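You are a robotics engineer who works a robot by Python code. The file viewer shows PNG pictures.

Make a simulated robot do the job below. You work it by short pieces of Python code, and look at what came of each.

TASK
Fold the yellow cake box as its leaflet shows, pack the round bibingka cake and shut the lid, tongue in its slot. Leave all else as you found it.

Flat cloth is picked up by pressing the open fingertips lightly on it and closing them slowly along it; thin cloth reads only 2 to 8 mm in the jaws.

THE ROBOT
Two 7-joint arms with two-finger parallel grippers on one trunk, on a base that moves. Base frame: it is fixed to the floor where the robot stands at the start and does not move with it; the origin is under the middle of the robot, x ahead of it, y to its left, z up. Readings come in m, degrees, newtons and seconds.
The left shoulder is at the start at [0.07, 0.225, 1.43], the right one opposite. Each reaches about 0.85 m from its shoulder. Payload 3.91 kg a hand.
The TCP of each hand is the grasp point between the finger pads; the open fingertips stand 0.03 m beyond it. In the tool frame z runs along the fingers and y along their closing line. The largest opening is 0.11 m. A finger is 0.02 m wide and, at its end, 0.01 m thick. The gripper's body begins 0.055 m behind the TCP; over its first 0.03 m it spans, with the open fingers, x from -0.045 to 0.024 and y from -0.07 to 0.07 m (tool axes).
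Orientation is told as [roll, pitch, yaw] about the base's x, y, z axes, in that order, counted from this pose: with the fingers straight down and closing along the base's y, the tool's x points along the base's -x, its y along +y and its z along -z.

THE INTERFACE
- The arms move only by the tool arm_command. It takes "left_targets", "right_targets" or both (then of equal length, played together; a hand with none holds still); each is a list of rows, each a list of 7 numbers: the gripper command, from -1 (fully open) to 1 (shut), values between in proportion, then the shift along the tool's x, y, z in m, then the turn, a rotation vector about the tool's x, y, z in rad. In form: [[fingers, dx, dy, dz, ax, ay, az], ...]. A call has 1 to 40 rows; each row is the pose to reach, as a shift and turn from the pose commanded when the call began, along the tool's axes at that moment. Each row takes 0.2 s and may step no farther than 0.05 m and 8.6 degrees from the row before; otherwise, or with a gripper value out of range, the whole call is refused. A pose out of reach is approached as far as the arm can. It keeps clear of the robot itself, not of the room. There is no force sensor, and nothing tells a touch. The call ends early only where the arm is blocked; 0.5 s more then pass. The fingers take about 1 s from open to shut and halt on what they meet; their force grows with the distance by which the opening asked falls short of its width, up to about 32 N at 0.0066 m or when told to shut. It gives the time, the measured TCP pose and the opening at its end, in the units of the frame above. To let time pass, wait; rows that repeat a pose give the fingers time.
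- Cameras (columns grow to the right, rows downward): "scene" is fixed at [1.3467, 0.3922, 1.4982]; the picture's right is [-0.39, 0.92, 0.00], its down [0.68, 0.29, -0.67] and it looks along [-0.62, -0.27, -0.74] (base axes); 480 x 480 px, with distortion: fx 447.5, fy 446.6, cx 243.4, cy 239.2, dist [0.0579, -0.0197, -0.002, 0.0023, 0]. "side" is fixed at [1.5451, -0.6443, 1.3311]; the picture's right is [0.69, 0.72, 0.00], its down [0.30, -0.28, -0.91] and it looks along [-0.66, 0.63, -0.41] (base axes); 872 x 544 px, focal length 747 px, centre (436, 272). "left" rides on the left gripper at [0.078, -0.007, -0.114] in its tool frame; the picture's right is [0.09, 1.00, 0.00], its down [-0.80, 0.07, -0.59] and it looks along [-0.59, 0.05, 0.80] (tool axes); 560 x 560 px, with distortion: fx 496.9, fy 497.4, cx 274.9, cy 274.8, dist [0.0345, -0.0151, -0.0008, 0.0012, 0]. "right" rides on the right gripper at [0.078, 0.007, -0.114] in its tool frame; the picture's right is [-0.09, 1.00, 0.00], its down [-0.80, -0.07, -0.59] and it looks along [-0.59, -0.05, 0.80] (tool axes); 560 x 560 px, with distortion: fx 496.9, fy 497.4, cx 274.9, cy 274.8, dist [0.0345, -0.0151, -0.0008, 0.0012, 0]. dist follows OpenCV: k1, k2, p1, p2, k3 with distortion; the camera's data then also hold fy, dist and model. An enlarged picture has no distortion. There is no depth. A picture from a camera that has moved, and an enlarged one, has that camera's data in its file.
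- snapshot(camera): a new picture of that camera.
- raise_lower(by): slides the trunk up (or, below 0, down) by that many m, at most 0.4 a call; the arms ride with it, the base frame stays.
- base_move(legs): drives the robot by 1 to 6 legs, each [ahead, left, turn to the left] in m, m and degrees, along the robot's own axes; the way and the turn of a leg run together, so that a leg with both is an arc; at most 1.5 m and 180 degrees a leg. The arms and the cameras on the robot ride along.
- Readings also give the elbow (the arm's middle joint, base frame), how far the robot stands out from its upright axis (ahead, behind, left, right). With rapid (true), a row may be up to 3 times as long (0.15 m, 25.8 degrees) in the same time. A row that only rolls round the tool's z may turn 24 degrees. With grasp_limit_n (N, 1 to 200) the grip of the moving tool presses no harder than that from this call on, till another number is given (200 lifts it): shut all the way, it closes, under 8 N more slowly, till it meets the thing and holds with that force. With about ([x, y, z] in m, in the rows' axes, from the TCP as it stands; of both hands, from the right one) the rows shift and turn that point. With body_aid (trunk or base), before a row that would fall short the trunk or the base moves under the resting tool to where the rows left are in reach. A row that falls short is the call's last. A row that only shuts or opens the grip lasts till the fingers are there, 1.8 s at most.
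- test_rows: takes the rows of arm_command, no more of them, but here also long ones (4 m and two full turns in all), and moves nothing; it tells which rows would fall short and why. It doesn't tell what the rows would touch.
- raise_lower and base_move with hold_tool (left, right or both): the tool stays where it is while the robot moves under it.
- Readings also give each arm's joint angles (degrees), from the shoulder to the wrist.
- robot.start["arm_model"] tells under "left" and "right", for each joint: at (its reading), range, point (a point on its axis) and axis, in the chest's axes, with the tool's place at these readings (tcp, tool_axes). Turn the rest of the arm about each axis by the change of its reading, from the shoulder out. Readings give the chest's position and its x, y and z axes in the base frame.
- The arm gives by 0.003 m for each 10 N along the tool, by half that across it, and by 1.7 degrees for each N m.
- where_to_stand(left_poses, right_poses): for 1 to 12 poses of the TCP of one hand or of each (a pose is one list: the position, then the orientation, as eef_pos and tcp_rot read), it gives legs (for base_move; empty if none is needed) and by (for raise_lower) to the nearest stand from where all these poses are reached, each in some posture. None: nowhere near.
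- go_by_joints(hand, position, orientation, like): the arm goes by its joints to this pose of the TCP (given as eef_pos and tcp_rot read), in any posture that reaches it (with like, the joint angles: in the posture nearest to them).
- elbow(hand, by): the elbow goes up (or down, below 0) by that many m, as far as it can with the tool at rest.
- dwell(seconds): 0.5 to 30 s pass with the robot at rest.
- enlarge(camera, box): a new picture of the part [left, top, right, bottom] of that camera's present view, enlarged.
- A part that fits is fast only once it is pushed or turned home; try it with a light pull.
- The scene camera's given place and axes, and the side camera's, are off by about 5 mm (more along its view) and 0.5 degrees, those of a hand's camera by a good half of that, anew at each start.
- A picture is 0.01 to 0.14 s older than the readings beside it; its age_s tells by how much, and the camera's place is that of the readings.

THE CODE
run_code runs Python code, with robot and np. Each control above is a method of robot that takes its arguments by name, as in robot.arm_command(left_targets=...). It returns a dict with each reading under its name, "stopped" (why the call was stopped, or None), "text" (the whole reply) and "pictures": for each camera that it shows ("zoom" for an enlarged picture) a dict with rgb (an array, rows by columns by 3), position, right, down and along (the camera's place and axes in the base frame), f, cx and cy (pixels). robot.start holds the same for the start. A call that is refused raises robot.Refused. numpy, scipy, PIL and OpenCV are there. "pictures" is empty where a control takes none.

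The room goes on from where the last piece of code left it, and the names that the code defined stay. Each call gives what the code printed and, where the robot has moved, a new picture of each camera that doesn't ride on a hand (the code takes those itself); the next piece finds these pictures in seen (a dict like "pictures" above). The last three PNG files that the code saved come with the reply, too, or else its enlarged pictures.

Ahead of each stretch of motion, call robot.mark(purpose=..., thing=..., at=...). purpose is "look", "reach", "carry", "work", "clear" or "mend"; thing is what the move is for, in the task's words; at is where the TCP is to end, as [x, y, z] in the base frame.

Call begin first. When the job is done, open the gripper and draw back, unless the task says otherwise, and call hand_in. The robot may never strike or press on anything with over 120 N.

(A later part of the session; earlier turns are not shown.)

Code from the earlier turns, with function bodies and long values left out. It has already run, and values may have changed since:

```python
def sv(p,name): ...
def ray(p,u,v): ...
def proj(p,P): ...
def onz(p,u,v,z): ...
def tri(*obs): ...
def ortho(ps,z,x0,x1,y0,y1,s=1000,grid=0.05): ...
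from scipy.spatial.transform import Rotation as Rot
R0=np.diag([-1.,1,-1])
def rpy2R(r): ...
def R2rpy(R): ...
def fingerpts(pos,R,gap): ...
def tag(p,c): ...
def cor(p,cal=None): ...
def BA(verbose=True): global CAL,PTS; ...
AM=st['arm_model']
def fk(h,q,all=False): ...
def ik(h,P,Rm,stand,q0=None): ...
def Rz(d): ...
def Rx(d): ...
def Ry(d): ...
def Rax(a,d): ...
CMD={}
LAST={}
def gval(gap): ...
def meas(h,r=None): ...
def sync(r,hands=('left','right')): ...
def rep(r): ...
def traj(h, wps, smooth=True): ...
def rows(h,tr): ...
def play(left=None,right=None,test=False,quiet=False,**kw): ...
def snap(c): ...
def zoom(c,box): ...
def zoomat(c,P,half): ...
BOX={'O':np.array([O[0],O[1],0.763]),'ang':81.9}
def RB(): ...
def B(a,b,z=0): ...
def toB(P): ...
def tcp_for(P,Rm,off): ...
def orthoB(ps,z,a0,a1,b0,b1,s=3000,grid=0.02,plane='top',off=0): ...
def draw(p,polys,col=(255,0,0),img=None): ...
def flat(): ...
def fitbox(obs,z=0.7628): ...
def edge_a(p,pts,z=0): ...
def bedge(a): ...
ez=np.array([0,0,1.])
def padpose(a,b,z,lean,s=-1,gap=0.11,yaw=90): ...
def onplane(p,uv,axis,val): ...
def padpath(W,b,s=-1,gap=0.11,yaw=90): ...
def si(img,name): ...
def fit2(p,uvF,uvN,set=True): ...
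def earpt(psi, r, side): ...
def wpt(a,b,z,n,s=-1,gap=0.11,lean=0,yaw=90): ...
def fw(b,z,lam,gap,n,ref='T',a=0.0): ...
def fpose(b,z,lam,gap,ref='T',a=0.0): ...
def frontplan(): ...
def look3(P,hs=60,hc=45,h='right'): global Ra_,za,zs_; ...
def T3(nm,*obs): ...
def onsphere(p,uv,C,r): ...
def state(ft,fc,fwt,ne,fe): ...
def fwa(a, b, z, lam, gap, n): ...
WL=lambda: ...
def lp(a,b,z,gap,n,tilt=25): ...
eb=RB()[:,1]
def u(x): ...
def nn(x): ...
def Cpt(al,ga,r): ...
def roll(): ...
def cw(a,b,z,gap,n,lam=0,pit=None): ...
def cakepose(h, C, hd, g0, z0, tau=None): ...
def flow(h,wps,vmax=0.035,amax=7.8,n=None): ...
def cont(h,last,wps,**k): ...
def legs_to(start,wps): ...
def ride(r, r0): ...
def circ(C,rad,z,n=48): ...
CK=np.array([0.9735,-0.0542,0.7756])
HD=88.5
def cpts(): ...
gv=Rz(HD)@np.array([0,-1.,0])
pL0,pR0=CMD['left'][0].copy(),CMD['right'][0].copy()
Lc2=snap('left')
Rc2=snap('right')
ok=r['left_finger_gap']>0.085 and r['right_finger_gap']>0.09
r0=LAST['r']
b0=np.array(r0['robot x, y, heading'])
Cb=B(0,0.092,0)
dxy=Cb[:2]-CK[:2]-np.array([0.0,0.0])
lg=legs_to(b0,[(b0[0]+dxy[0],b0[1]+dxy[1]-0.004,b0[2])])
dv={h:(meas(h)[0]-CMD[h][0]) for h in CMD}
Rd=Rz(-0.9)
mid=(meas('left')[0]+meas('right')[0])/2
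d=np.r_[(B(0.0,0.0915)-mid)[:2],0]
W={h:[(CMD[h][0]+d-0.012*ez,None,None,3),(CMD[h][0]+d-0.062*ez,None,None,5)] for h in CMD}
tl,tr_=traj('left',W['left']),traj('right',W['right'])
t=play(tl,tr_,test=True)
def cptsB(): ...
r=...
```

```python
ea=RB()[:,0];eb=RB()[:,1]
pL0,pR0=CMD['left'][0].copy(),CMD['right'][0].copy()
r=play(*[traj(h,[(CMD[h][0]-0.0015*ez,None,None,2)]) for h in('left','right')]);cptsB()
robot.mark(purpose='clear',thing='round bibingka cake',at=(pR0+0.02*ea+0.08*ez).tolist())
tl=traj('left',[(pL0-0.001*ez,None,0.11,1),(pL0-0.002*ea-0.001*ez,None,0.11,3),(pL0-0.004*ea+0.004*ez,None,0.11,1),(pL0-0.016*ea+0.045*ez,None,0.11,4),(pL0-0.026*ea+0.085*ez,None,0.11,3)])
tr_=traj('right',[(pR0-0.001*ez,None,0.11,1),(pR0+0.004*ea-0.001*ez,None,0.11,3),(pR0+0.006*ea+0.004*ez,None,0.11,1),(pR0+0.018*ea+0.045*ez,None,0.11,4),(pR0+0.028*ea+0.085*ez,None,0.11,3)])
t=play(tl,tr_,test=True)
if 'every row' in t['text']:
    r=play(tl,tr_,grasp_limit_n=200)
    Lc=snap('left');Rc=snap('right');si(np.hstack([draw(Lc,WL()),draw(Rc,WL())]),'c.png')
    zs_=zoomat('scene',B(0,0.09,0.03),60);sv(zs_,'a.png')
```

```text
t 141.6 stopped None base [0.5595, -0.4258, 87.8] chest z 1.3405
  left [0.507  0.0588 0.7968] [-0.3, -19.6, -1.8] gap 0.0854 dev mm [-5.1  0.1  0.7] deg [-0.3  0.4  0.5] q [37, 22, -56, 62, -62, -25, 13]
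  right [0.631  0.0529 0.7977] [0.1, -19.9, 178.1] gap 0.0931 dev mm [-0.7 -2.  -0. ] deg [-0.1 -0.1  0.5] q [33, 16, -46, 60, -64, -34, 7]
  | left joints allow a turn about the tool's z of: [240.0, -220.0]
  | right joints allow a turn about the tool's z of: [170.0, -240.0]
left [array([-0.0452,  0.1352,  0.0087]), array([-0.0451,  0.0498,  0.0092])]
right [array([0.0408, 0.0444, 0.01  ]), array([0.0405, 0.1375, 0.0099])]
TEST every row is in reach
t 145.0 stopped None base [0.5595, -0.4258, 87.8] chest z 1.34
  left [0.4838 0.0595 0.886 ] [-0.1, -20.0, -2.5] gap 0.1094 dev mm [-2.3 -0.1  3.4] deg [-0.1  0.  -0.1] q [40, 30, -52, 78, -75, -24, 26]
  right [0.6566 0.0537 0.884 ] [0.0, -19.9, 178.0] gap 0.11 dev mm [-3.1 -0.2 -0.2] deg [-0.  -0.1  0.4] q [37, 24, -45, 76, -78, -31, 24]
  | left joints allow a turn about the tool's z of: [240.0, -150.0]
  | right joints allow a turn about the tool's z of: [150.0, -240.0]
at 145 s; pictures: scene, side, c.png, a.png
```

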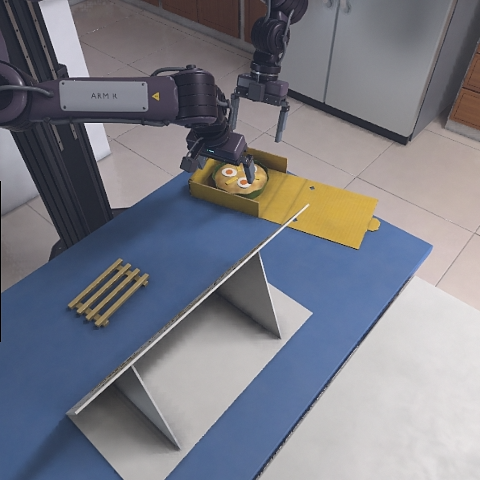

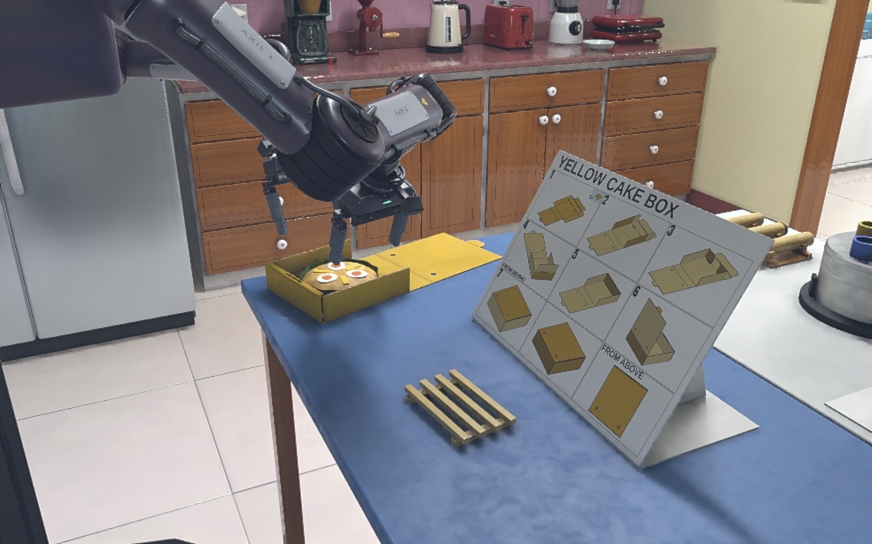

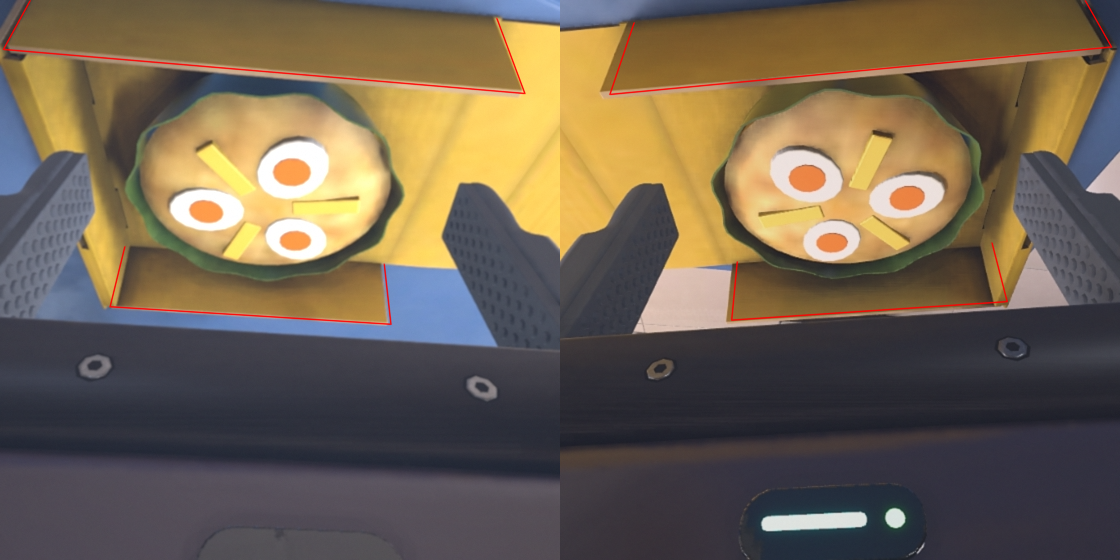

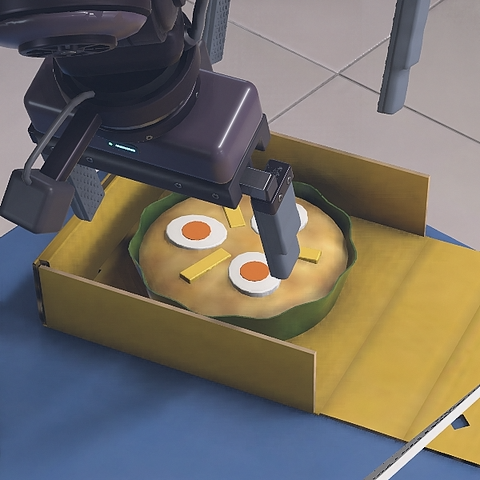

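```python
K1=np.array([0.1795,-0.0012]);LB=0.0517;LL=0.1798;RHO=0.14
def cs(x): x=np.radians(x);return np.array([np.cos(x),np.sin(x)])
def lidpose(be,th,a=-0.094,rho=None):
    G=K1+LB*cs(be)+(RHO if rho is None else rho)*cs(th);d=cs(th)
    x=-np.array([0,d[0],d[1]]);z=np.array([1.,0,0]);Rm=RB()@np.stack([x,np.cross(z,x),z],1)
    return B(a,G[0],G[1]),Rm
def rpose(a,b,z,lam=22,xo=0.0096):
    Rm=RB()@Rx(lam)@Rz(90)@R0
    return tcp_for(B(a,b,z),Rm,[xo,0,0.03]),Rm
def ik2(h,P,Rm,stand,q0,w=0.02):
    x,y,hd,zc=stand;Rc=Rz(hd);c=np.array([x,y,zc]);Pc=Rc.T@(np.array(P)-c);Rl_=Rc.T@Rm;rg=np.array(AM[h]['range'],float);rg[1,0]=-8
    q=np.clip(np.array(q0,float),rg[:,0]+3,rg[:,1]-3)
    def err(q):
        p,r=fk(h,q);u_,_,vt=np.linalg.svd(Rl_@r.T);return np.r_[(Pc-p),Rot.from_matrix(u_@vt).as_rotvec()*0.3]
    for it in range(80):
        e=err(q)
        if np.linalg.norm(e)<2e-4: break
        J=np.stack([(e-err(q+np.eye(7)[i]*0.01))/0.01 for i in range(7)],1)
        free=np.ones(7,bool)
        for _ in range(3):
            Jf=J*free;dq=Jf.T@np.linalg.solve(Jf@Jf.T+1e-8*np.eye(6),e)
            bad=((q+dq<rg[:,0]+2)&(q<rg[:,0]+2.5))|((q+dq>rg[:,1]-2)&(q>rg[:,1]-2.5))
            if not bad.any(): break
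            free&=~bad
        q=np.clip(q+dq*min(1,8/max(1e-9,np.abs(dq).max())),rg[:,0]+2,rg[:,1]-2)
    pts=fk(h,q,True)[2]
    return q,np.linalg.norm(err(q))*1000,pts[3],pts[4]
seqL=[(0,0),(45,45),(90,90),(60,125),(25,148),(55,135),(90,165),(90,177)]
seqR=[rpose(0,0.0,0.049),rpose(0,0.06,0.19),rpose(0,0.08,0.15),rpose(0,-0.006,0.02),rpose(0,0.02,0.052)]
for stand in[(0.0,0.0,-2,1.25),(0.04,-0.03,-2,1.30),(-0.04,0.0,-2,1.22),(0.02,-0.08,10,1.28)]:
    print(stand);q=[-25,15,-10,85,0,25,-90]
    for be,th in seqL:
        q,e,el,wr_=ik2('left',*lidpose(be,th),stand,q);print('  L',be,th,q.round(0),round(e,1),el.round(2),wr_.round(2))
    q=[37,24,-45,76,-78,-31,24]
    for P,Rm in seqR:
        q,e,el,wr_=ik2('right',P,Rm,stand,q);print('  R',P.round(2),q.round(0),round(e,1),el.round(2))
w=robot.where_to_stand(left_poses=[list(map(float,lidpose(*s)[0]))+list(map(float,R2rpy(lidpose(*s)[1]))) for s in seqL],right_poses=[list(map(float,P))+list(map(float,R2rpy(Rm))) for P,Rm in seqR]);print(w['text'])
```

```text
(0.0, 0.0, -2, 1.25)
  L 0 0 [  37.   33. -143.   42.   82.  -41. -170.] 28.2 [ 0.21  0.38 -0.21] [ 0.25  0.41 -0.49]
  L 45 45 [  15.   19. -145.    4.   82.  -44. -170.] 266.3 [ 0.12  0.31 -0.28] [ 0.19  0.4  -0.54]
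  L 90 90 [ -30.   -6. -145.    4.   82.  -60. -170.] 837.5 [-0.1   0.18 -0.25] [-0.24  0.15 -0.5 ]
  L 60 125 [  17.   -6. -145.    4.   82.  -71. -170.] 751.0 [ 0.14  0.18 -0.29] [ 0.22  0.15 -0.56]
  L 25 148 [  28.   -6. -145.    4.  -82. -113. -166.] 233.3 [ 0.19  0.18 -0.27] [ 0.32  0.15 -0.52]
  L 55 135 [  30.   -6. -145.    4.  -82. -113. -153.] 250.6 [ 0.2   0.18 -0.26] [ 0.34  0.15 -0.51]
  L 90 165 [  27.   -6. -145.    4.  -82. -113. -170.] 285.8 [ 0.19  0.18 -0.27] [ 0.32  0.15 -0.52]
  L 90 177 [  25.   -6. -145.    4.  -82. -113. -170.] 303.0 [ 0.18  0.18 -0.27] [ 0.3   0.15 -0.53]
  R [ 0.57 -0.04  0.84] [ 55.   9. -47.  47. -78. -28.  18.] 0.0 [ 0.32 -0.26 -0.16]
  R [0.57 0.02 0.98] [ 78.   8. -71.  57. -82.  -4.  45.] 0.0 [ 0.36 -0.25 -0.05]
  R [0.57 0.04 0.94] [ 76.   4. -74.  52. -77.  -5.  43.] 0.0 [ 0.36 -0.23 -0.07]
  R [ 0.57 -0.04  0.81] [ 64.  13. -79.  49. -66.  -3.  29.] 0.1 [ 0.34 -0.27 -0.12]
  R [ 0.57 -0.02  0.85] [ 67.  11. -77.  51. -69.  -4.  33.] 0.0 [ 0.34 -0.26 -0.11]
(0.04, -0.03, -2, 1.3)
  L 0 0 [  15.   28. -109.   22.   82.  -16. -170.] 6.4 [ 0.13  0.35 -0.26] [ 0.17  0.41 -0.54]
  L 45 45 [   3.   17. -145.    4.   82.  -50. -170.] 299.7 [ 0.06  0.3  -0.29] [ 0.08  0.39 -0.56]
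  L 90 90 [ -52.   -6. -145.    4.   82.  -63. -170.] 947.9 [-0.18  0.18 -0.17] [-0.4   0.15 -0.34]
  L 60 125 [ -34.   -6. -145.    4.   82.  -54. -170.] 941.1 [-0.11  0.18 -0.24] [-0.27  0.15 -0.47]
  L 25 148 [  23.   -6. -145.    4.  -82. -113. -165.] 193.8 [ 0.17  0.18 -0.28] [ 0.28  0.15 -0.54]
  L 55 135 [  25.   -6. -145.    4.  -82. -113. -153.] 210.5 [ 0.18  0.18 -0.28] [ 0.3   0.15 -0.53]
  L 90 165 [  22.   -6. -145.    4.  -82. -113. -170.] 246.8 [ 0.16  0.18 -0.28] [ 0.27  0.15 -0.54]
  L 90 177 [  21.   -6. -145.    4.  -82. -113. -170.] 267.6 [ 0.16  0.18 -0.28] [ 0.26  0.15 -0.55]
  R [ 0.57 -0.04  0.84] [ 46.   8. -49.  54. -72. -31.  18.] 0.0 [ 0.29 -0.26 -0.2 ]
  R [0.57 0.02 0.98] [ 66.   7. -63.  63. -82. -18.  46.] 0.0 [ 0.34 -0.24 -0.11]
  R [0.57 0.04 0.94] [ 64.   3. -66.  57. -76. -18.  42.] 0.0 [ 0.34 -0.22 -0.12]
  R [ 0.57 -0.04  0.81] [ 54.  11. -71.  52. -63. -14.  25.] 0.2 [ 0.31 -0.27 -0.17]
  R [ 0.57 -0.02  0.85] [ 56.   9. -69.  54. -66. -16.  29.] 0.0 [ 0.32 -0.26 -0.16]
(-0.04, 0.0, -2, 1.22)
  L 0 0 [  44.   36. -145.   48.   82.  -40. -170.] 22.5 [ 0.23  0.39 -0.19] [ 0.28  0.42 -0.47]
  L 45 45 [  15.   17. -145.    4.   82.  -44. -170.] 305.1 [ 0.13  0.3  -0.28] [ 0.2   0.38 -0.55]
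  L 90 90 [ -20.   -6. -145.    4.   82.  -60. -170.] 803.7 [-0.05  0.18 -0.27] [-0.14  0.15 -0.54]
  L 60 125 [ -64.   -6. -145.    4.   82.  -76. -170.] 1159.5 [-0.21  0.18 -0.12] [-0.46  0.15 -0.24]
  L 25 148 [  32.   -6. -145.    4.  -82. -113. -167.] 247.3 [ 0.21  0.18 -0.26] [ 0.36  0.15 -0.5 ]
  L 55 135 [  34.   -6. -145.    4.  -82. -113. -154.] 263.0 [ 0.22  0.18 -0.25] [ 0.38  0.15 -0.49]
  L 90 165 [  31.   -6. -145.    4.  -82. -113. -170.] 296.7 [ 0.21  0.18 -0.26] [ 0.35  0.15 -0.51]
  L 90 177 [  29.   -6. -145.    4.  -82. -113. -170.] 313.7 [ 0.2   0.18 -0.27] [ 0.34  0.15 -0.51]
  R [ 0.57 -0.04  0.84] [ 65.   2. -48.  30. -78. -25.  11.] 0.0 [ 0.34 -0.22 -0.11]
  R [0.57 0.02 0.98] [ 87.  -0. -78.  38. -82.   6.  37.] 0.2 [ 0.37 -0.21 -0.01]
  R [0.57 0.04 0.94] [ 84.  -5. -80.  31. -78.   6.  35.] 0.1 [ 0.36 -0.18 -0.03]
  R [ 0.57 -0.04  0.81] [ 72.   4. -84.  32. -68.   7.  25.] 0.0 [ 0.35 -0.23 -0.09]
  R [ 0.57 -0.02  0.85] [ 74.   3. -82.  34. -70.   5.  28.] 0.1 [ 0.36 -0.22 -0.08]
(0.02, -0.08, 10, 1.28)
  L 0 0 [  25.   26. -107.   21.   73.   -1. -170.] 0.0 [ 0.18  0.34 -0.25] [ 0.27  0.39 -0.52]
  L 45 45 [  30.   19. -145.    4.   60.  -79. -170.] 320.5 [ 0.19  0.31 -0.26] [ 0.33  0.41 -0.49]
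  L 90 90 [  32.   -6. -145.    4.  -82. -113. -105.] 258.3 [ 0.21  0.18 -0.26] [ 0.36  0.16 -0.5 ]
  L 60 125 [  30.   -6. -145.    4.  -82. -113. -140.] 270.3 [ 0.2   0.18 -0.26] [ 0.34  0.15 -0.51]
  L 25 148 [  26.   -6. -145.    4.  -82. -113. -163.] 262.5 [ 0.18  0.18 -0.27] [ 0.31  0.15 -0.53]
  L 55 135 [  29.   -6. -145.    4.  -82. -113. -150.] 273.1 [ 0.19  0.18 -0.27] [ 0.33  0.15 -0.52]
  L 90 165 [  25.   -6. -145.    4.  -82. -113. -170.] 309.7 [ 0.18  0.18 -0.27] [ 0.3   0.15 -0.53]
  L 90 177 [  24.   -6. -145.    4.  -82. -113. -170.] 323.1 [ 0.17  0.18 -0.28] [ 0.29  0.15 -0.54]
  R [ 0.57 -0.04  0.84] [ 44.  17. -44.  62. -74. -32.  28.] 0.0 [ 0.28 -0.3  -0.2 ]
  R [0.57 0.02 0.98] [ 68.  16. -62.  69. -82. -16.  55.] 0.0 [ 0.34 -0.29 -0.1 ]
  R [0.57 0.04 0.94] [ 66.  12. -65.  63. -76. -17.  51.] 0.0 [ 0.34 -0.27 -0.11]
  R [ 0.57 -0.04  0.81] [ 53.  22. -69.  62. -62. -14.  36.] 0.1 [ 0.3  -0.32 -0.16]
  R [ 0.57 -0.02  0.85] [ 56.  20. -68.  63. -66. -16.  40.] 0.0 [ 0.31 -0.31 -0.15]
solution.py:74: UserWarning: Gimbal lock detected. Setting third angle to zero since it is not possible to uniquely determine all angles.
legs: [[0.075, 0.15, 0.0], [0.0, 0.0, -30.0]]
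by: -0.3
at 145 s; pictures: scene, side
```

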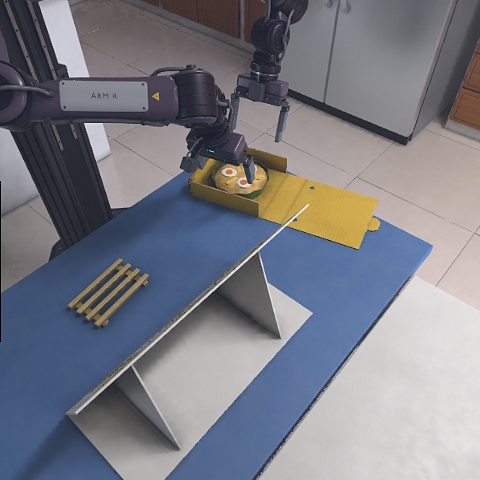

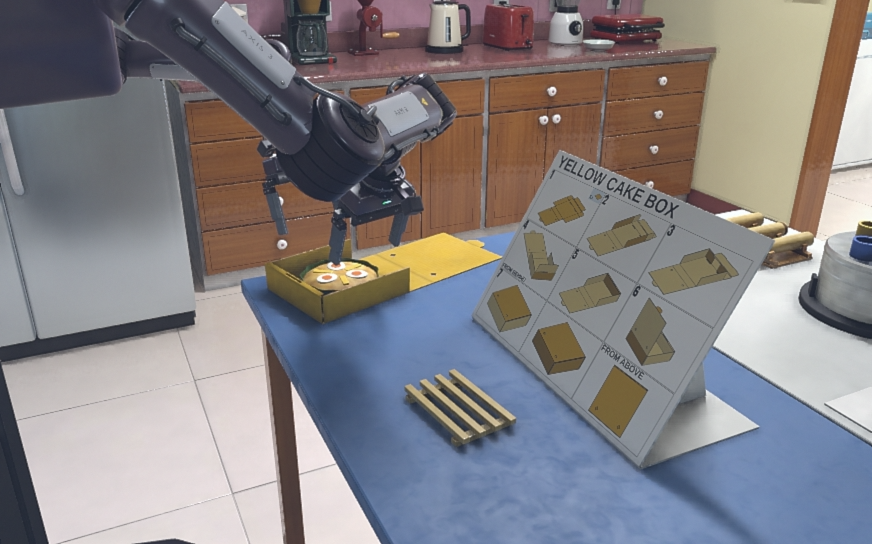

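```python
seqL=[(0,0),(22,22),(45,45),(68,68),(90,90),(60,125),(25,148),(55,135),(90,165),(90,177)]
for stand in[(0.0,0.0,-2,1.22),(0.04,-0.03,-2,1.22),(0.02,-0.1,10,1.22),(0.0,0.0,-2,1.15)]:
    print(stand);q=[-25,15,-10,85,0,25,90]
    for be,th in seqL:
        q,e,el,wr_=ik2('left',*lidpose(be,th),stand,q);print('  L',be,th,q.round(0),round(e,1),el.round(2),wr_.round(2))
    q=[37,24,-45,76,-78,-31,24]
    for P,Rm in seqR:
        q,e,el,wr_=ik2('right',P,Rm,stand,q);print('  R',P.round(2),q.round(0),round(e,1),el.round(2))
```

```text
(0.0, 0.0, -2, 1.22)
  L 0 0 [-22.  15.   6.  82.   0.  29. 106.] 0.1 [-0.02  0.3  -0.28] [ 0.22  0.35 -0.42]
  L 22 22 [-29.  20.   3.  99.   7.  17.  89.] 0.2 [-0.05  0.33 -0.26] [ 0.21  0.33 -0.37]
  L 45 45 [-32.  23.  -2. 113.  14.   6.  66.] 0.0 [-0.06  0.34 -0.24] [ 0.21  0.3  -0.32]
  L 68 68 [-30.  23. -12. 122.  22.  -2.  35.] 0.0 [-0.05  0.34 -0.25] [ 0.21  0.24 -0.28]
  L 90 90 [-24.  18. -26. 123.  31.  -5.   3.] 0.0 [-0.03  0.31 -0.27] [ 0.21  0.16 -0.27]
  L 60 125 [-18.  15. -37. 114.  40.  -1. -35.] 0.0 [-0.01  0.29 -0.28] [ 0.21  0.11 -0.3 ]
  L 25 148 [-14.  14. -42. 100.  44.   6. -51.] 0.0 [ 0.01  0.28 -0.29] [ 0.21  0.09 -0.35]
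  L 55 135 [-16.  14. -40. 109.  42.   1. -44.] 0.1 [-0.    0.28 -0.29] [ 0.21  0.09 -0.32]
  L 90 165 [ -9.   6. -49.  92.  50.   8. -70.] 0.0 [ 0.03  0.24 -0.3 ] [ 0.21  0.03 -0.36]
  L 90 177 [ -7.   5. -51.  84.  52.  10. -77.] 0.0 [ 0.04  0.24 -0.3 ] [ 0.21  0.02 -0.39]
  R [ 0.57 -0.04  0.84] [ 57.  10. -49.  52. -82. -26.  24.] 0.0 [ 0.32 -0.26 -0.15]
  R [0.57 0.02 0.98] [ 84.   9. -76.  59. -82.   2.  49.] 0.0 [ 0.36 -0.25 -0.03]
  R [0.57 0.04 0.94] [ 81.   5. -78.  55. -77.   1.  47.] 0.0 [ 0.36 -0.24 -0.04]
  R [ 0.57 -0.04  0.81] [ 69.  15. -83.  55. -66.   1.  35.] 0.1 [ 0.34 -0.29 -0.1 ]
  R [ 0.57 -0.02  0.85] [ 72.  13. -82.  56. -69.  -0.  39.] 0.0 [ 0.35 -0.28 -0.09]
(0.04, -0.03, -2, 1.22)
  L 0 0 [-28.  17.   9.  84.  -0.  32. 109.] 0.0 [-0.05  0.31 -0.26] [ 0.18  0.37 -0.42]
  L 22 22 [-36.  22.   8. 101.   6.  22.  93.] 0.2 [-0.08  0.34 -0.24] [ 0.17  0.36 -0.36]
  L 45 45 [-41.  25.   4. 116.  13.  11.  69.] 0.0 [-0.1   0.35 -0.22] [ 0.17  0.32 -0.31]
  L 68 68 [-41.  26.  -6. 126.  21.   2.  39.] 0.0 [-0.1   0.35 -0.22] [ 0.17  0.26 -0.28]
  L 90 90 [-35.  21. -20. 129.  29.  -1.   5.] 0.1 [-0.08  0.33 -0.24] [ 0.17  0.19 -0.27]
  L 60 125 [-29.  18. -32. 121.  37.   3. -34.] 0.0 [-0.06  0.31 -0.26] [ 0.17  0.14 -0.29]
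  L 25 148 [-24.  16. -37. 107.  41.  10. -52.] 0.1 [-0.04  0.3  -0.27] [ 0.17  0.12 -0.35]
  L 55 135 [-27.  17. -35. 116.  39.   5. -44.] 0.1 [-0.05  0.3  -0.27] [ 0.17  0.12 -0.31]
  L 90 165 [-19.   9. -45. 100.  46.  12. -73.] 0.0 [-0.02  0.26 -0.29] [ 0.17  0.06 -0.35]
  L 90 177 [-17.   8. -46.  93.  48.  15. -80.] 0.0 [-0.01  0.25 -0.29] [ 0.17  0.05 -0.38]
  R [ 0.57 -0.04  0.84] [ 53.  12. -52.  64. -82. -27.  34.] 0.1 [ 0.31 -0.27 -0.17]
  R [0.57 0.02 0.98] [ 81.   9. -74.  69. -82.  -2.  58.] 0.0 [ 0.36 -0.26 -0.04]
  R [0.57 0.04 0.94] [ 78.   6. -77.  65. -77.  -3.  56.] 0.0 [ 0.36 -0.24 -0.05]
  R [ 0.57 -0.04  0.81] [ 66.  18. -82.  67. -65.  -5.  43.] 0.1 [ 0.33 -0.3  -0.11]
  R [ 0.57 -0.02  0.85] [ 69.  15. -81.  67. -69.  -5.  46.] 0.0 [ 0.34 -0.28 -0.1 ]
(0.02, -0.1, 10, 1.22)
  L 0 0 [ -9.  23.   1.  70. -10.  33. 108.] 0.0 [ 0.04  0.34 -0.28] [ 0.29  0.39 -0.42]
  L 22 22 [-16.  28.  -0.  88.  -3.  22.  94.] 0.0 [ 0.01  0.37 -0.26] [ 0.28  0.38 -0.36]
  L 45 45 [-22.  33.  -3. 105.   4.  10.  75.] 0.0 [-0.01  0.39 -0.24] [ 0.26  0.34 -0.31]
  L 68 68 [-22.  35. -11. 116.  12.  -0.  49.] 0.0 [-0.01  0.39 -0.24] [ 0.25  0.29 -0.28]
  L 90 90 [-19.  32. -23. 121.  21.  -6.  18.] 0.0 [-0.    0.37 -0.25] [ 0.24  0.22 -0.27]
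  L 60 125 [-14.  28. -37. 115.  31.  -3. -22.] 0.0 [ 0.02  0.36 -0.27] [ 0.23  0.17 -0.3 ]
  L 25 148 [-11.  26. -44. 102.  36.   4. -42.] 0.0 [ 0.03  0.34 -0.27] [ 0.22  0.15 -0.36]
  L 55 135 [-13.  27. -40. 111.  33.  -1. -32.] 0.1 [ 0.02  0.35 -0.27] [ 0.22  0.15 -0.32]
  L 90 165 [ -7.  18. -52.  98.  42.   5. -63.] 0.0 [ 0.04  0.3  -0.29] [ 0.21  0.08 -0.36]
  L 90 177 [ -5.  17. -55.  91.  44.   8. -72.] 0.0 [ 0.05  0.3  -0.29] [ 0.21  0.08 -0.39]
  R [ 0.57 -0.04  0.84] [ 49.  15. -43.  66. -82. -33.  38.] 0.1 [ 0.3  -0.29 -0.18]
  R [0.57 0.02 0.98] [ 80.  15. -71.  69. -82.  -5.  63.] 0.0 [ 0.36 -0.28 -0.04]
  R [0.57 0.04 0.94] [ 77.  11. -74.  64. -77.  -7.  60.] 0.0 [ 0.36 -0.27 -0.06]
  R [ 0.57 -0.04  0.81] [ 64.  24. -78.  69. -64.  -8.  49.] 0.1 [ 0.32 -0.33 -0.12]
  R [ 0.57 -0.02  0.85] [ 67.  21. -77.  69. -68.  -9.  52.] 0.0 [ 0.33 -0.31 -0.11]
(0.0, 0.0, -2, 1.15)
  L 0 0 [-28.  17.   8.  98.   0.  18. 109.] 0.0 [-0.05  0.31 -0.26] [ 0.21  0.35 -0.37]
  L 22 22 [-33.  22.   7. 112.   5.   8.  91.] 0.1 [-0.07  0.34 -0.24] [ 0.21  0.34 -0.31]
  L 45 45 [-34.  26.   3. 125.  12.  -4.  67.] 0.0 [-0.07  0.35 -0.23] [ 0.21  0.3  -0.26]
  L 68 68 [-30.  25.  -9. 133.  21. -13.  34.] 0.0 [-0.05  0.35 -0.25] [ 0.21  0.24 -0.23]
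  L 90 90 [-22.  18. -25. 133.  31. -16.  -3.] 0.0 [-0.03  0.31 -0.27] [ 0.21  0.16 -0.22]
  L 60 125 [-17.  15. -37. 125.  41. -10. -42.] 0.0 [-0.    0.29 -0.28] [ 0.21  0.11 -0.24]
  L 25 148 [-15.  15. -42. 113.  44.  -2. -59.] 0.0 [ 0.01  0.29 -0.29] [ 0.21  0.09 -0.3 ]
  L 55 135 [-16.  14. -40. 121.  43.  -8. -52.] 0.0 [ 0.    0.28 -0.29] [ 0.21  0.09 -0.26]
  L 90 165 [-10.   8. -50. 105.  50.  -0. -79.] 0.0 [ 0.03  0.25 -0.3 ] [ 0.21  0.03 -0.3 ]
  L 90 177 [ -8.   8. -52.  99.  52.   2. -87.] 0.0 [ 0.04  0.25 -0.3 ] [ 0.21  0.02 -0.33]
  R [ 0.57 -0.04  0.84] [ 71.  16. -67.  61. -82.  -8.  39.] 0.0 [ 0.35 -0.29 -0.09]
  R [0.57 0.02 0.98] [ 96.   9. -83.  60. -82.  15.  54.] 0.0 [ 0.36 -0.25  0.03]
  R [0.57 0.04 0.94] [ 92.   6. -85.  58. -78.  13.  54.] 0.0 [ 0.37 -0.24  0.01]
  R [ 0.57 -0.04  0.81] [ 80.  19. -90.  65. -67.   8.  45.] 0.1 [ 0.35 -0.31 -0.05]
  R [ 0.57 -0.02  0.85] [ 83.  16. -89.  64. -70.   9.  49.] 0.0 [ 0.36 -0.29 -0.04]
at 145 s; pictures: none, as the robot has not moved
```

```python
print(BOX,K1,LB,LL,RHO)
ps=snap('scene'); pd=snap('side')
sv(ps,'a.png'); sv(pd,'b.png')
```

```text
{'O': array([ 0.568 , -0.036 ,  0.7628]), 'ang': 88} [ 0.1795 -0.0012] 0.0517 0.1798 0.14
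at 145 s; pictures: a.png, b.png
```

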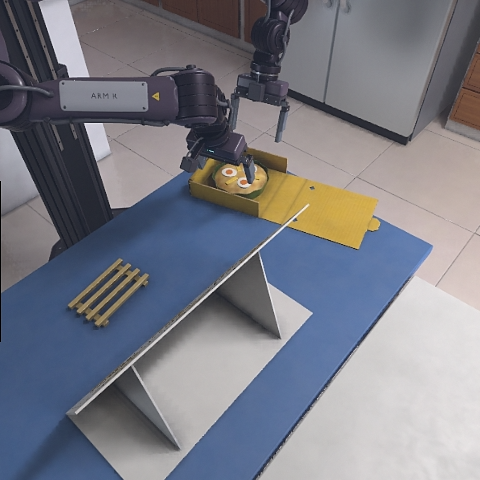

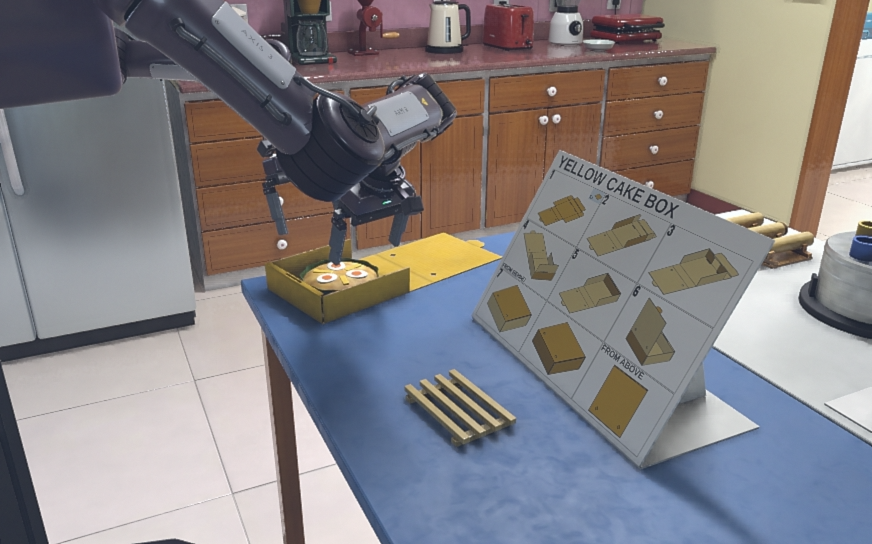

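```python
z1=zoom('side',[470,220,730,460]); sv(z1,'a.png')
z2=zoom('scene',[170,100,400,300]); sv(z2,'b.png')
z3=zoom('side',[230,190,520,360]); sv(z3,'c.png')
```

```text
at 145 s; pictures: a.png, b.png, c.png
```

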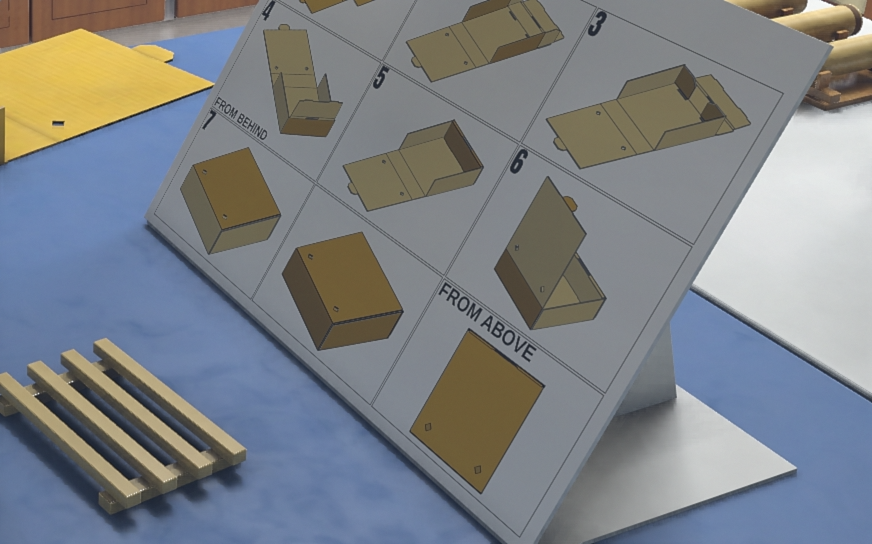

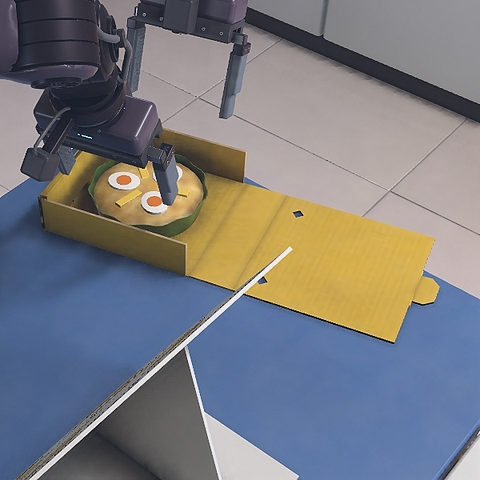

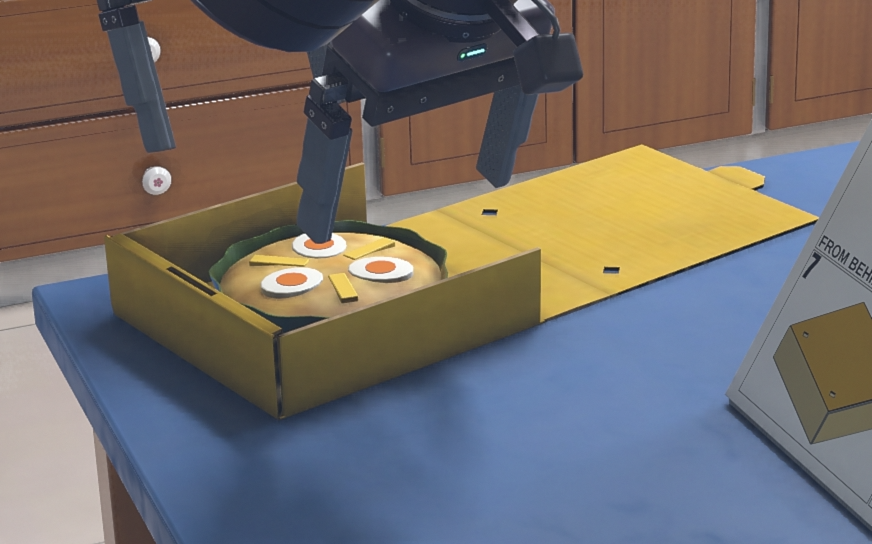

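```python
seqL=[(0,0),(20,20),(45,45),(70,70),(90,90),(60,125),(25,148),(55,135),(90,165),(90,176)]
seqR=[rpose(0.04,0.0,0.049),rpose(0.0,0.06,0.20),rpose(0.0,0.09,0.152),rpose(0.04,-0.01,0.03),rpose(0,0.02,0.052)]
for st in [(0.02,-0.03,-2,1.24),(0.02,-0.10,10,1.24),(0.06,-0.16,20,1.24),(0.0,-0.06,0,1.28),(0.10,-0.22,30,1.24)]:
    print('stand',st)
    q=[-22,15,6,82,0,29,106]
    for be,th in seqL:
        P,Rm=lidpose(be,th);q,e,el,wr=ik2('left',P,Rm,st,q)
        print('  L',(be,th),np.round(q).astype(int).tolist(),round(e,1),np.round(el,2),np.round(wr,2))
    q=[37,24,-45,76,-78,-31,24]
    for P,Rm in seqR:
        q,e,el,wr=ik2('right',P,Rm,st,q);print('  R',np.round(q).astype(int).tolist(),round(e,1),np.round(el,2),np.round(wr,2))
print(LAST['r']['stands out'],LAST['r']['trunk travel left (down, up)'],LAST['r']['chest position'])
```

```text
stand (0.02, -0.03, -2, 1.24)
  L (0, 0) [-22, 17, 8, 77, -1, 34, 108] 0.0 [-0.02  0.31 -0.27] [ 0.2   0.37 -0.44]
  L (20, 20) [-30, 21, 6, 94, 5, 24, 93] 0.1 [-0.06  0.33 -0.25] [ 0.2   0.36 -0.38]
  L (45, 45) [-36, 25, 1, 111, 13, 12, 69] 0.0 [-0.08  0.35 -0.23] [ 0.19  0.32 -0.33]
  L (70, 70) [-35, 25, -9, 121, 22, 2, 37] 0.0 [-0.07  0.35 -0.23] [ 0.19  0.26 -0.3 ]
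  L (90, 90) [-30, 22, -21, 123, 29, -1, 7] 0.0 [-0.06  0.33 -0.25] [ 0.19  0.19 -0.29]
  L (60, 125) [-24, 19, -33, 115, 38, 3, -31] 0.0 [-0.03  0.31 -0.27] [ 0.19  0.14 -0.31]
  L (25, 148) [-19, 17, -39, 101, 42, 10, -48] 0.1 [-0.01  0.3  -0.28] [ 0.19  0.12 -0.37]
  L (55, 135) [-22, 17, -36, 110, 40, 5, -40] 0.1 [-0.03  0.3  -0.27] [ 0.19  0.12 -0.33]
  L (90, 165) [-14, 9, -46, 93, 48, 12, -68] 0.0 [ 0.01  0.26 -0.29] [ 0.19  0.06 -0.38]
  L (90, 176) [-12, 8, -48, 86, 50, 14, -75] 0.0 [ 0.02  0.25 -0.29] [ 0.19  0.05 -0.4 ]
  R [60, 2, -48, 36, -76, -27, 15] 0.0 [ 0.33 -0.22 -0.14] [ 0.6  -0.12 -0.17]
  R [81, 7, -73, 62, -82, -2, 52] 0.0 [ 0.36 -0.24 -0.04] [ 0.55 -0.03 -0.  ]
  R [78, 1, -77, 55, -76, -3, 50] 0.1 [ 0.36 -0.21 -0.06] [ 0.55 -0.   -0.05]
  R [70, 6, -84, 40, -66, 3, 30] 0.0 [ 0.35 -0.24 -0.1 ] [ 0.59 -0.1  -0.17]
  R [68, 11, -80, 58, -68, -5, 40] 0.1 [ 0.34 -0.26 -0.11] [ 0.55 -0.07 -0.15]
stand (0.02, -0.1, 10, 1.24)
  L (0, 0) [-6, 23, -1, 64, -9, 36, 107] 0.0 [ 0.06  0.34 -0.28] [ 0.29  0.39 -0.44]
  L (20, 20) [-14, 28, -2, 82, -3, 25, 95] 0.0 [ 0.02  0.36 -0.26] [ 0.28  0.38 -0.38]
  L (45, 45) [-21, 33, -6, 101, 6, 13, 75] 0.0 [-0.    0.38 -0.24] [ 0.27  0.34 -0.33]
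  L (70, 70) [-22, 34, -14, 113, 15, 2, 46] 0.0 [-0.01  0.39 -0.24] [ 0.25  0.28 -0.3 ]
  L (90, 90) [-19, 31, -25, 117, 22, -3, 19] 0.1 [-0.    0.37 -0.25] [ 0.24  0.22 -0.29]
  L (60, 125) [-14, 28, -38, 111, 32, -1, -21] 0.0 [ 0.02  0.35 -0.27] [ 0.23  0.16 -0.32]
  L (25, 148) [-10, 25, -45, 98, 37, 7, -40] 0.0 [ 0.03  0.34 -0.28] [ 0.22  0.14 -0.37]
  L (55, 135) [-12, 26, -42, 108, 34, 1, -31] 0.1 [ 0.02  0.35 -0.27] [ 0.22  0.15 -0.34]
  L (90, 165) [-6, 18, -53, 93, 43, 7, -61] 0.0 [ 0.05  0.3  -0.29] [ 0.21  0.08 -0.38]
  L (90, 176) [-4, 16, -55, 86, 45, 10, -68] 0.0 [ 0.06  0.29 -0.29] [ 0.21  0.08 -0.4 ]
  R [54, 12, -44, 51, -76, -31, 27] 0.1 [ 0.31 -0.27 -0.16] [ 0.58 -0.17 -0.17]
  R [78, 14, -70, 69, -82, -7, 62] 0.0 [ 0.36 -0.28 -0.05] [ 0.55 -0.08 -0.  ]
  R [75, 9, -74, 61, -76, -8, 58] 0.0 [ 0.36 -0.25 -0.07] [ 0.56 -0.05 -0.05]
  R [66, 18, -78, 55, -64, -4, 41] 0.0 [ 0.33 -0.3  -0.12] [ 0.57 -0.15 -0.17]
  R [65, 20, -76, 67, -66, -10, 50] 0.0 [ 0.33 -0.31 -0.12] [ 0.54 -0.12 -0.15]
stand (0.06, -0.16, 20, 1.24)
  L (0, 0) [5, 26, -10, 53, -16, 41, 107] 0.0 [ 0.11  0.35 -0.27] [ 0.34  0.4  -0.43]
  L (20, 20) [-4, 31, -9, 75, -9, 30, 96] 0.0 [ 0.07  0.38 -0.26] [ 0.32  0.39 -0.38]
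  L (45, 45) [-12, 37, -11, 95, 0, 17, 78] 0.0 [ 0.03  0.4  -0.24] [ 0.3   0.36 -0.32]
  L (70, 70) [-15, 40, -17, 110, 8, 6, 53] 0.0 [ 0.02  0.41 -0.23] [ 0.28  0.3  -0.29]
  L (90, 90) [-15, 39, -27, 116, 16, 0, 26] 0.0 [ 0.02  0.4  -0.24] [ 0.25  0.24 -0.29]
  L (60, 125) [-11, 35, -40, 112, 25, 1, -14] 0.0 [ 0.03  0.39 -0.25] [ 0.23  0.19 -0.32]
  L (25, 148) [-7, 31, -48, 99, 31, 9, -36] 0.0 [ 0.05  0.37 -0.26] [ 0.23  0.17 -0.37]
  L (55, 135) [-10, 33, -44, 109, 28, 3, -25] 0.2 [ 0.04  0.38 -0.26] [ 0.23  0.18 -0.33]
  L (90, 165) [-6, 25, -56, 97, 37, 8, -57] 0.0 [ 0.05  0.33 -0.28] [ 0.2   0.11 -0.38]
  L (90, 176) [-4, 23, -58, 90, 39, 11, -66] 0.0 [ 0.06  0.32 -0.28] [ 0.2   0.11 -0.4 ]
  R [44, 20, -40, 70, -78, -35, 42] 0.2 [ 0.28 -0.32 -0.19] [ 0.54 -0.2  -0.18]
  R [75, 22, -68, 82, -82, -11, 76] 0.1 [ 0.34 -0.32 -0.06] [ 0.52 -0.1  -0.  ]
  R [72, 17, -72, 75, -75, -14, 72] 0.0 [ 0.35 -0.3  -0.08] [ 0.53 -0.08 -0.05]
  R [61, 30, -76, 74, -62, -11, 55] 0.0 [ 0.3  -0.36 -0.13] [ 0.52 -0.19 -0.17]
  R [61, 28, -75, 81, -64, -16, 63] 0.0 [ 0.31 -0.35 -0.13] [ 0.5  -0.15 -0.15]
stand (0.0, -0.06, 0, 1.28)
  L (0, 0) [-10, 19, 4, 58, -4, 41, 107] 0.0 [ 0.04  0.32 -0.28] [ 0.24  0.39 -0.47]
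  L (20, 20) [-20, 23, 2, 79, 4, 30, 94] 0.0 [-0.01  0.34 -0.27] [ 0.23  0.38 -0.42]
  L (45, 45) [-27, 27, -2, 98, 13, 17, 72] 0.0 [-0.04  0.36 -0.25] [ 0.22  0.34 -0.36]
  L (70, 70) [-28, 29, -12, 110, 22, 7, 43] 0.0 [-0.04  0.36 -0.24] [ 0.22  0.28 -0.33]
  L (90, 90) [-24, 26, -23, 113, 29, 2, 16] 0.1 [-0.03  0.35 -0.26] [ 0.22  0.21 -0.32]
  L (60, 125) [-17, 23, -35, 105, 38, 5, -21] 0.0 [-0.    0.33 -0.27] [ 0.21  0.16 -0.35]
  L (25, 148) [-12, 19, -41, 90, 43, 12, -39] 0.2 [ 0.02  0.31 -0.28] [ 0.21  0.14 -0.41]
  L (55, 135) [-15, 21, -38, 100, 41, 7, -31] 0.0 [ 0.01  0.32 -0.28] [ 0.21  0.14 -0.37]
  L (90, 165) [-8, 12, -48, 83, 49, 12, -58] 0.0 [ 0.04  0.27 -0.3 ] [ 0.21  0.08 -0.42]
  L (90, 176) [-5, 10, -50, 75, 51, 15, -65] 0.0 [ 0.05  0.26 -0.3 ] [ 0.21  0.07 -0.44]
  R [60, -6, -33, 16, -64, -38, -6] 7.8 [ 0.33 -0.18 -0.13] [ 0.6  -0.12 -0.22]
  R [74, 0, -63, 48, -82, -14, 42] 0.2 [ 0.36 -0.21 -0.08] [ 0.58 -0.03 -0.05]
  R [76, -6, -79, 40, -71, -2, 43] 0.0 [ 0.35 -0.18 -0.07] [ 0.57  0.01 -0.09]
  R [72, -6, -112, 23, -51, 27, 42] 0.1 [ 0.35 -0.18 -0.1 ] [ 0.58 -0.06 -0.21]
  R [74, 3, -101, 47, -54, 11, 47] 0.0 [ 0.35 -0.22 -0.09] [ 0.55 -0.05 -0.19]
stand (0.1, -0.22, 30, 1.24)
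  L (0, 0) [23, 26, -24, 34, -23, 50, 105] 0.1 [ 0.19  0.35 -0.24] [ 0.4   0.4  -0.42]
  L (20, 20) [10, 33, -18, 62, -17, 36, 95] 0.0 [ 0.13  0.38 -0.25] [ 0.39  0.4  -0.37]
  L (45, 45) [0, 40, -19, 86, -8, 23, 80] 0.0 [ 0.09  0.41 -0.23] [ 0.36  0.37 -0.32]
  L (70, 70) [-5, 44, -23, 103, 2, 11, 58] 0.0 [ 0.07  0.43 -0.22] [ 0.32  0.31 -0.29]
  L (90, 90) [-7, 44, -31, 112, 9, 4, 34] 0.0 [ 0.06  0.43 -0.22] [ 0.29  0.26 -0.28]
  L (60, 125) [-4, 41, -43, 110, 19, 5, -6] 0.0 [ 0.06  0.41 -0.23] [ 0.26  0.22 -0.31]
  L (25, 148) [-2, 37, -51, 98, 24, 12, -30] 0.0 [ 0.07  0.39 -0.25] [ 0.25  0.2  -0.37]
  L (55, 135) [-4, 40, -47, 107, 21, 6, -18] 0.0 [ 0.06  0.4  -0.24] [ 0.25  0.21 -0.33]
  L (90, 165) [-1, 32, -59, 98, 30, 10, -52] 0.1 [ 0.07  0.37 -0.26] [ 0.21  0.15 -0.38]
  L (90, 176) [0, 29, -62, 92, 33, 13, -61] 0.1 [ 0.08  0.36 -0.27] [ 0.21  0.14 -0.4 ]
  R [37, 26, -37, 82, -78, -39, 53] 0.0 [ 0.24 -0.34 -0.21] [ 0.5  -0.22 -0.18]
  R [74, 27, -68, 91, -82, -14, 89] 0.0 [ 0.33 -0.35 -0.07] [ 0.49 -0.12 -0.  ]
  R [71, 22, -72, 83, -75, -17, 84] 0.0 [ 0.34 -0.32 -0.08] [ 0.51 -0.1  -0.05]
  R [58, 38, -76, 86, -59, -17, 67] 0.0 [ 0.28 -0.4  -0.13] [ 0.49 -0.21 -0.18]
  R [59, 34, -76, 90, -62, -21, 75] 0.0 [ 0.29 -0.38 -0.13] [ 0.47 -0.16 -0.16]
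[0.557, 0.265, 0.442, 0.417] [-0.836, 0.104] [0.5629, -0.4234, 1.34]
at 145 s; pictures: none, as the robot has not moved
```

```python
r0=LAST['r'];st0=r0['robot x, y, heading']
lg=legs_to(st0,[(0.04,-0.13,15)]);print(lg)
P0,_=lidpose(0,0)
robot.mark(purpose='reach',thing='lid of the cake box',at=[float(v) for v in P0])
r=robot.base_move(legs=lg)
ride(r,r0);rep(r)
```

```text
[[-0.09949041538073905, 0.6322214966820694, -72.8]]
t 148.8 stopped None base [0.0589, -0.1469, 14.8] chest z 1.3419
  left [0.5069 0.0687 0.8845] [-0.1, -20.0, -75.8] gap 0.1094 dev mm [5.3 3.5 1.9] deg [-0.   0.1 -0.4] q [40, 30, -52, 78, -75, -24, 26]
  right [ 0.5498 -0.0995  0.8831] [0.0, -19.9, 104.5] gap 0.11 dev mm [ 2.9  3.  -1.1] deg [-0.1 -0.  -0.1] q [37, 24, -45, 76, -78, -31, 24]
  | cut short: leg 1
at 149 s; pictures: scene, side
```

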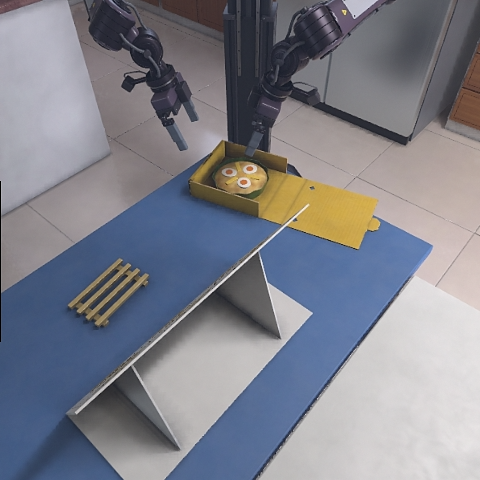

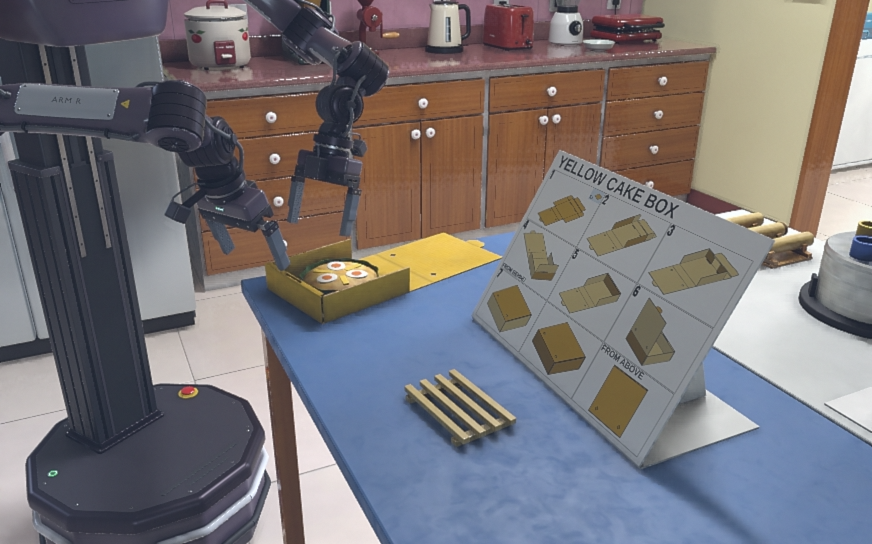

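```python
r=robot.raise_lower(by=-0.10,hold_tool='both')
sync(r);rep(r)
Ra_=snap('right');La_=snap('left')
sv(draw(Ra_,WL()),'a.png') if False else sv(Ra_,'a.png');sv(La_,'b.png')
```

```text
t 150.9 stopped None base [0.0588, -0.1468, 14.8] chest z 1.2418
  left [0.5046 0.069  0.8848] [-0.1, -20.1, -75.7] gap 0.1094 dev mm [0. 0. 0.] deg [0. 0. 0.] q [53, 36, -58, 91, -84, -15, 43]
  right [ 0.55   -0.0987  0.8855] [0.0, -19.8, 104.6] gap 0.11 dev mm [0. 0. 0.] deg [0. 0. 0.] q [54, 33, -58, 90, -84, -17, 44]
at 151 s; pictures: scene, side, a.png, b.png
```

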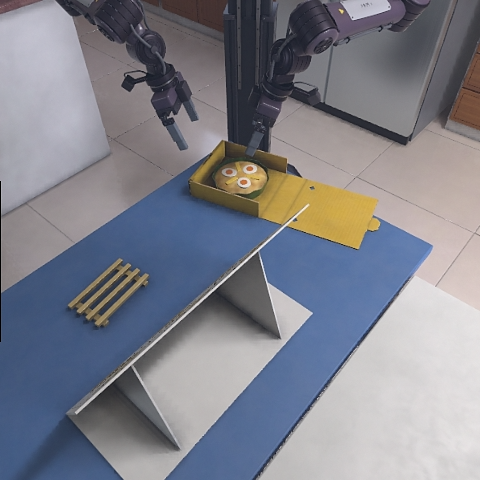

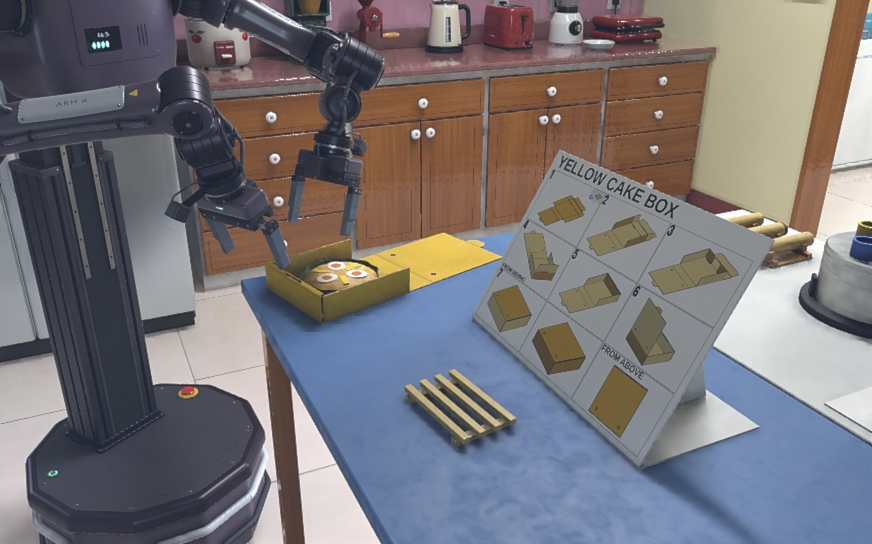

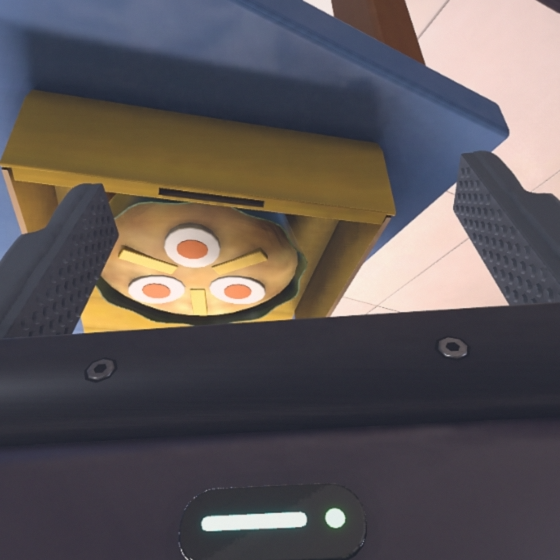

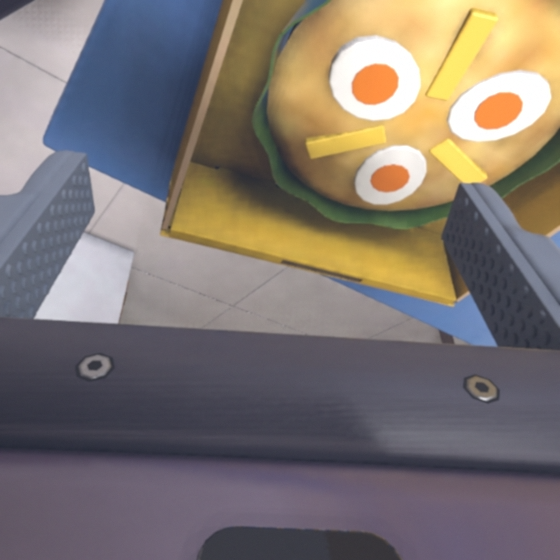

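```python
def boxm(be=0,th=0,tg=0):
    K2=K1+LB*cs(be);E=K2+LL*cs(th);Tt=E+0.0222*cs(th+tg);w=0.086
    o=WL()
    o.append([B(-0.0867,-0.0042,0.049),B(0.0867,-0.0042,0.049),B(0.0867,0.005,0.049),B(-0.0867,0.005,0.049),B(-0.0867,-0.0042,0.049)])
    o.append([B(-0.0867,-0.0042,0.049),B(-0.0867,-0.0042,-0.0024),B(0.0867,-0.0042,-0.0024),B(0.0867,-0.0042,0.049)])
    o.append([B(-0.024,-0.0018,0.049),B(0.024,-0.0018,0.049),B(0.024,0.0022,0.049),B(-0.024,0.0022,0.049),B(-0.024,-0.0018,0.049)])
    o.append([B(-w,*K1),B(-w,*K2),B(-w,*E),B(w,*E),B(w,*K2),B(w,*K1),B(-w,*K1)])
    o.append([B(-w,*K2),B(w,*K2)])
    o.append([B(-0.021,*E),B(-0.021,*Tt),B(0.021,*Tt),B(0.021,*E)])
    return o
zr=zoom('right',[0,60,420,330]);zl=zoom('left',[130,100,490,340]);zs=zoom('scene',[170,110,400,280]);zd=zoom('side',[250,200,520,340])
si(np.hstack([draw(zr,boxm()),draw(zl,boxm())]) if zr['rgb'].shape[0]==zl['rgb'].shape[0] else draw(zr,boxm()),'a.png');si(draw(zs,boxm()),'b.png');si(draw(zd,boxm()),'c.png')
```

```text
at 151 s; pictures: a.png, b.png, c.png
```

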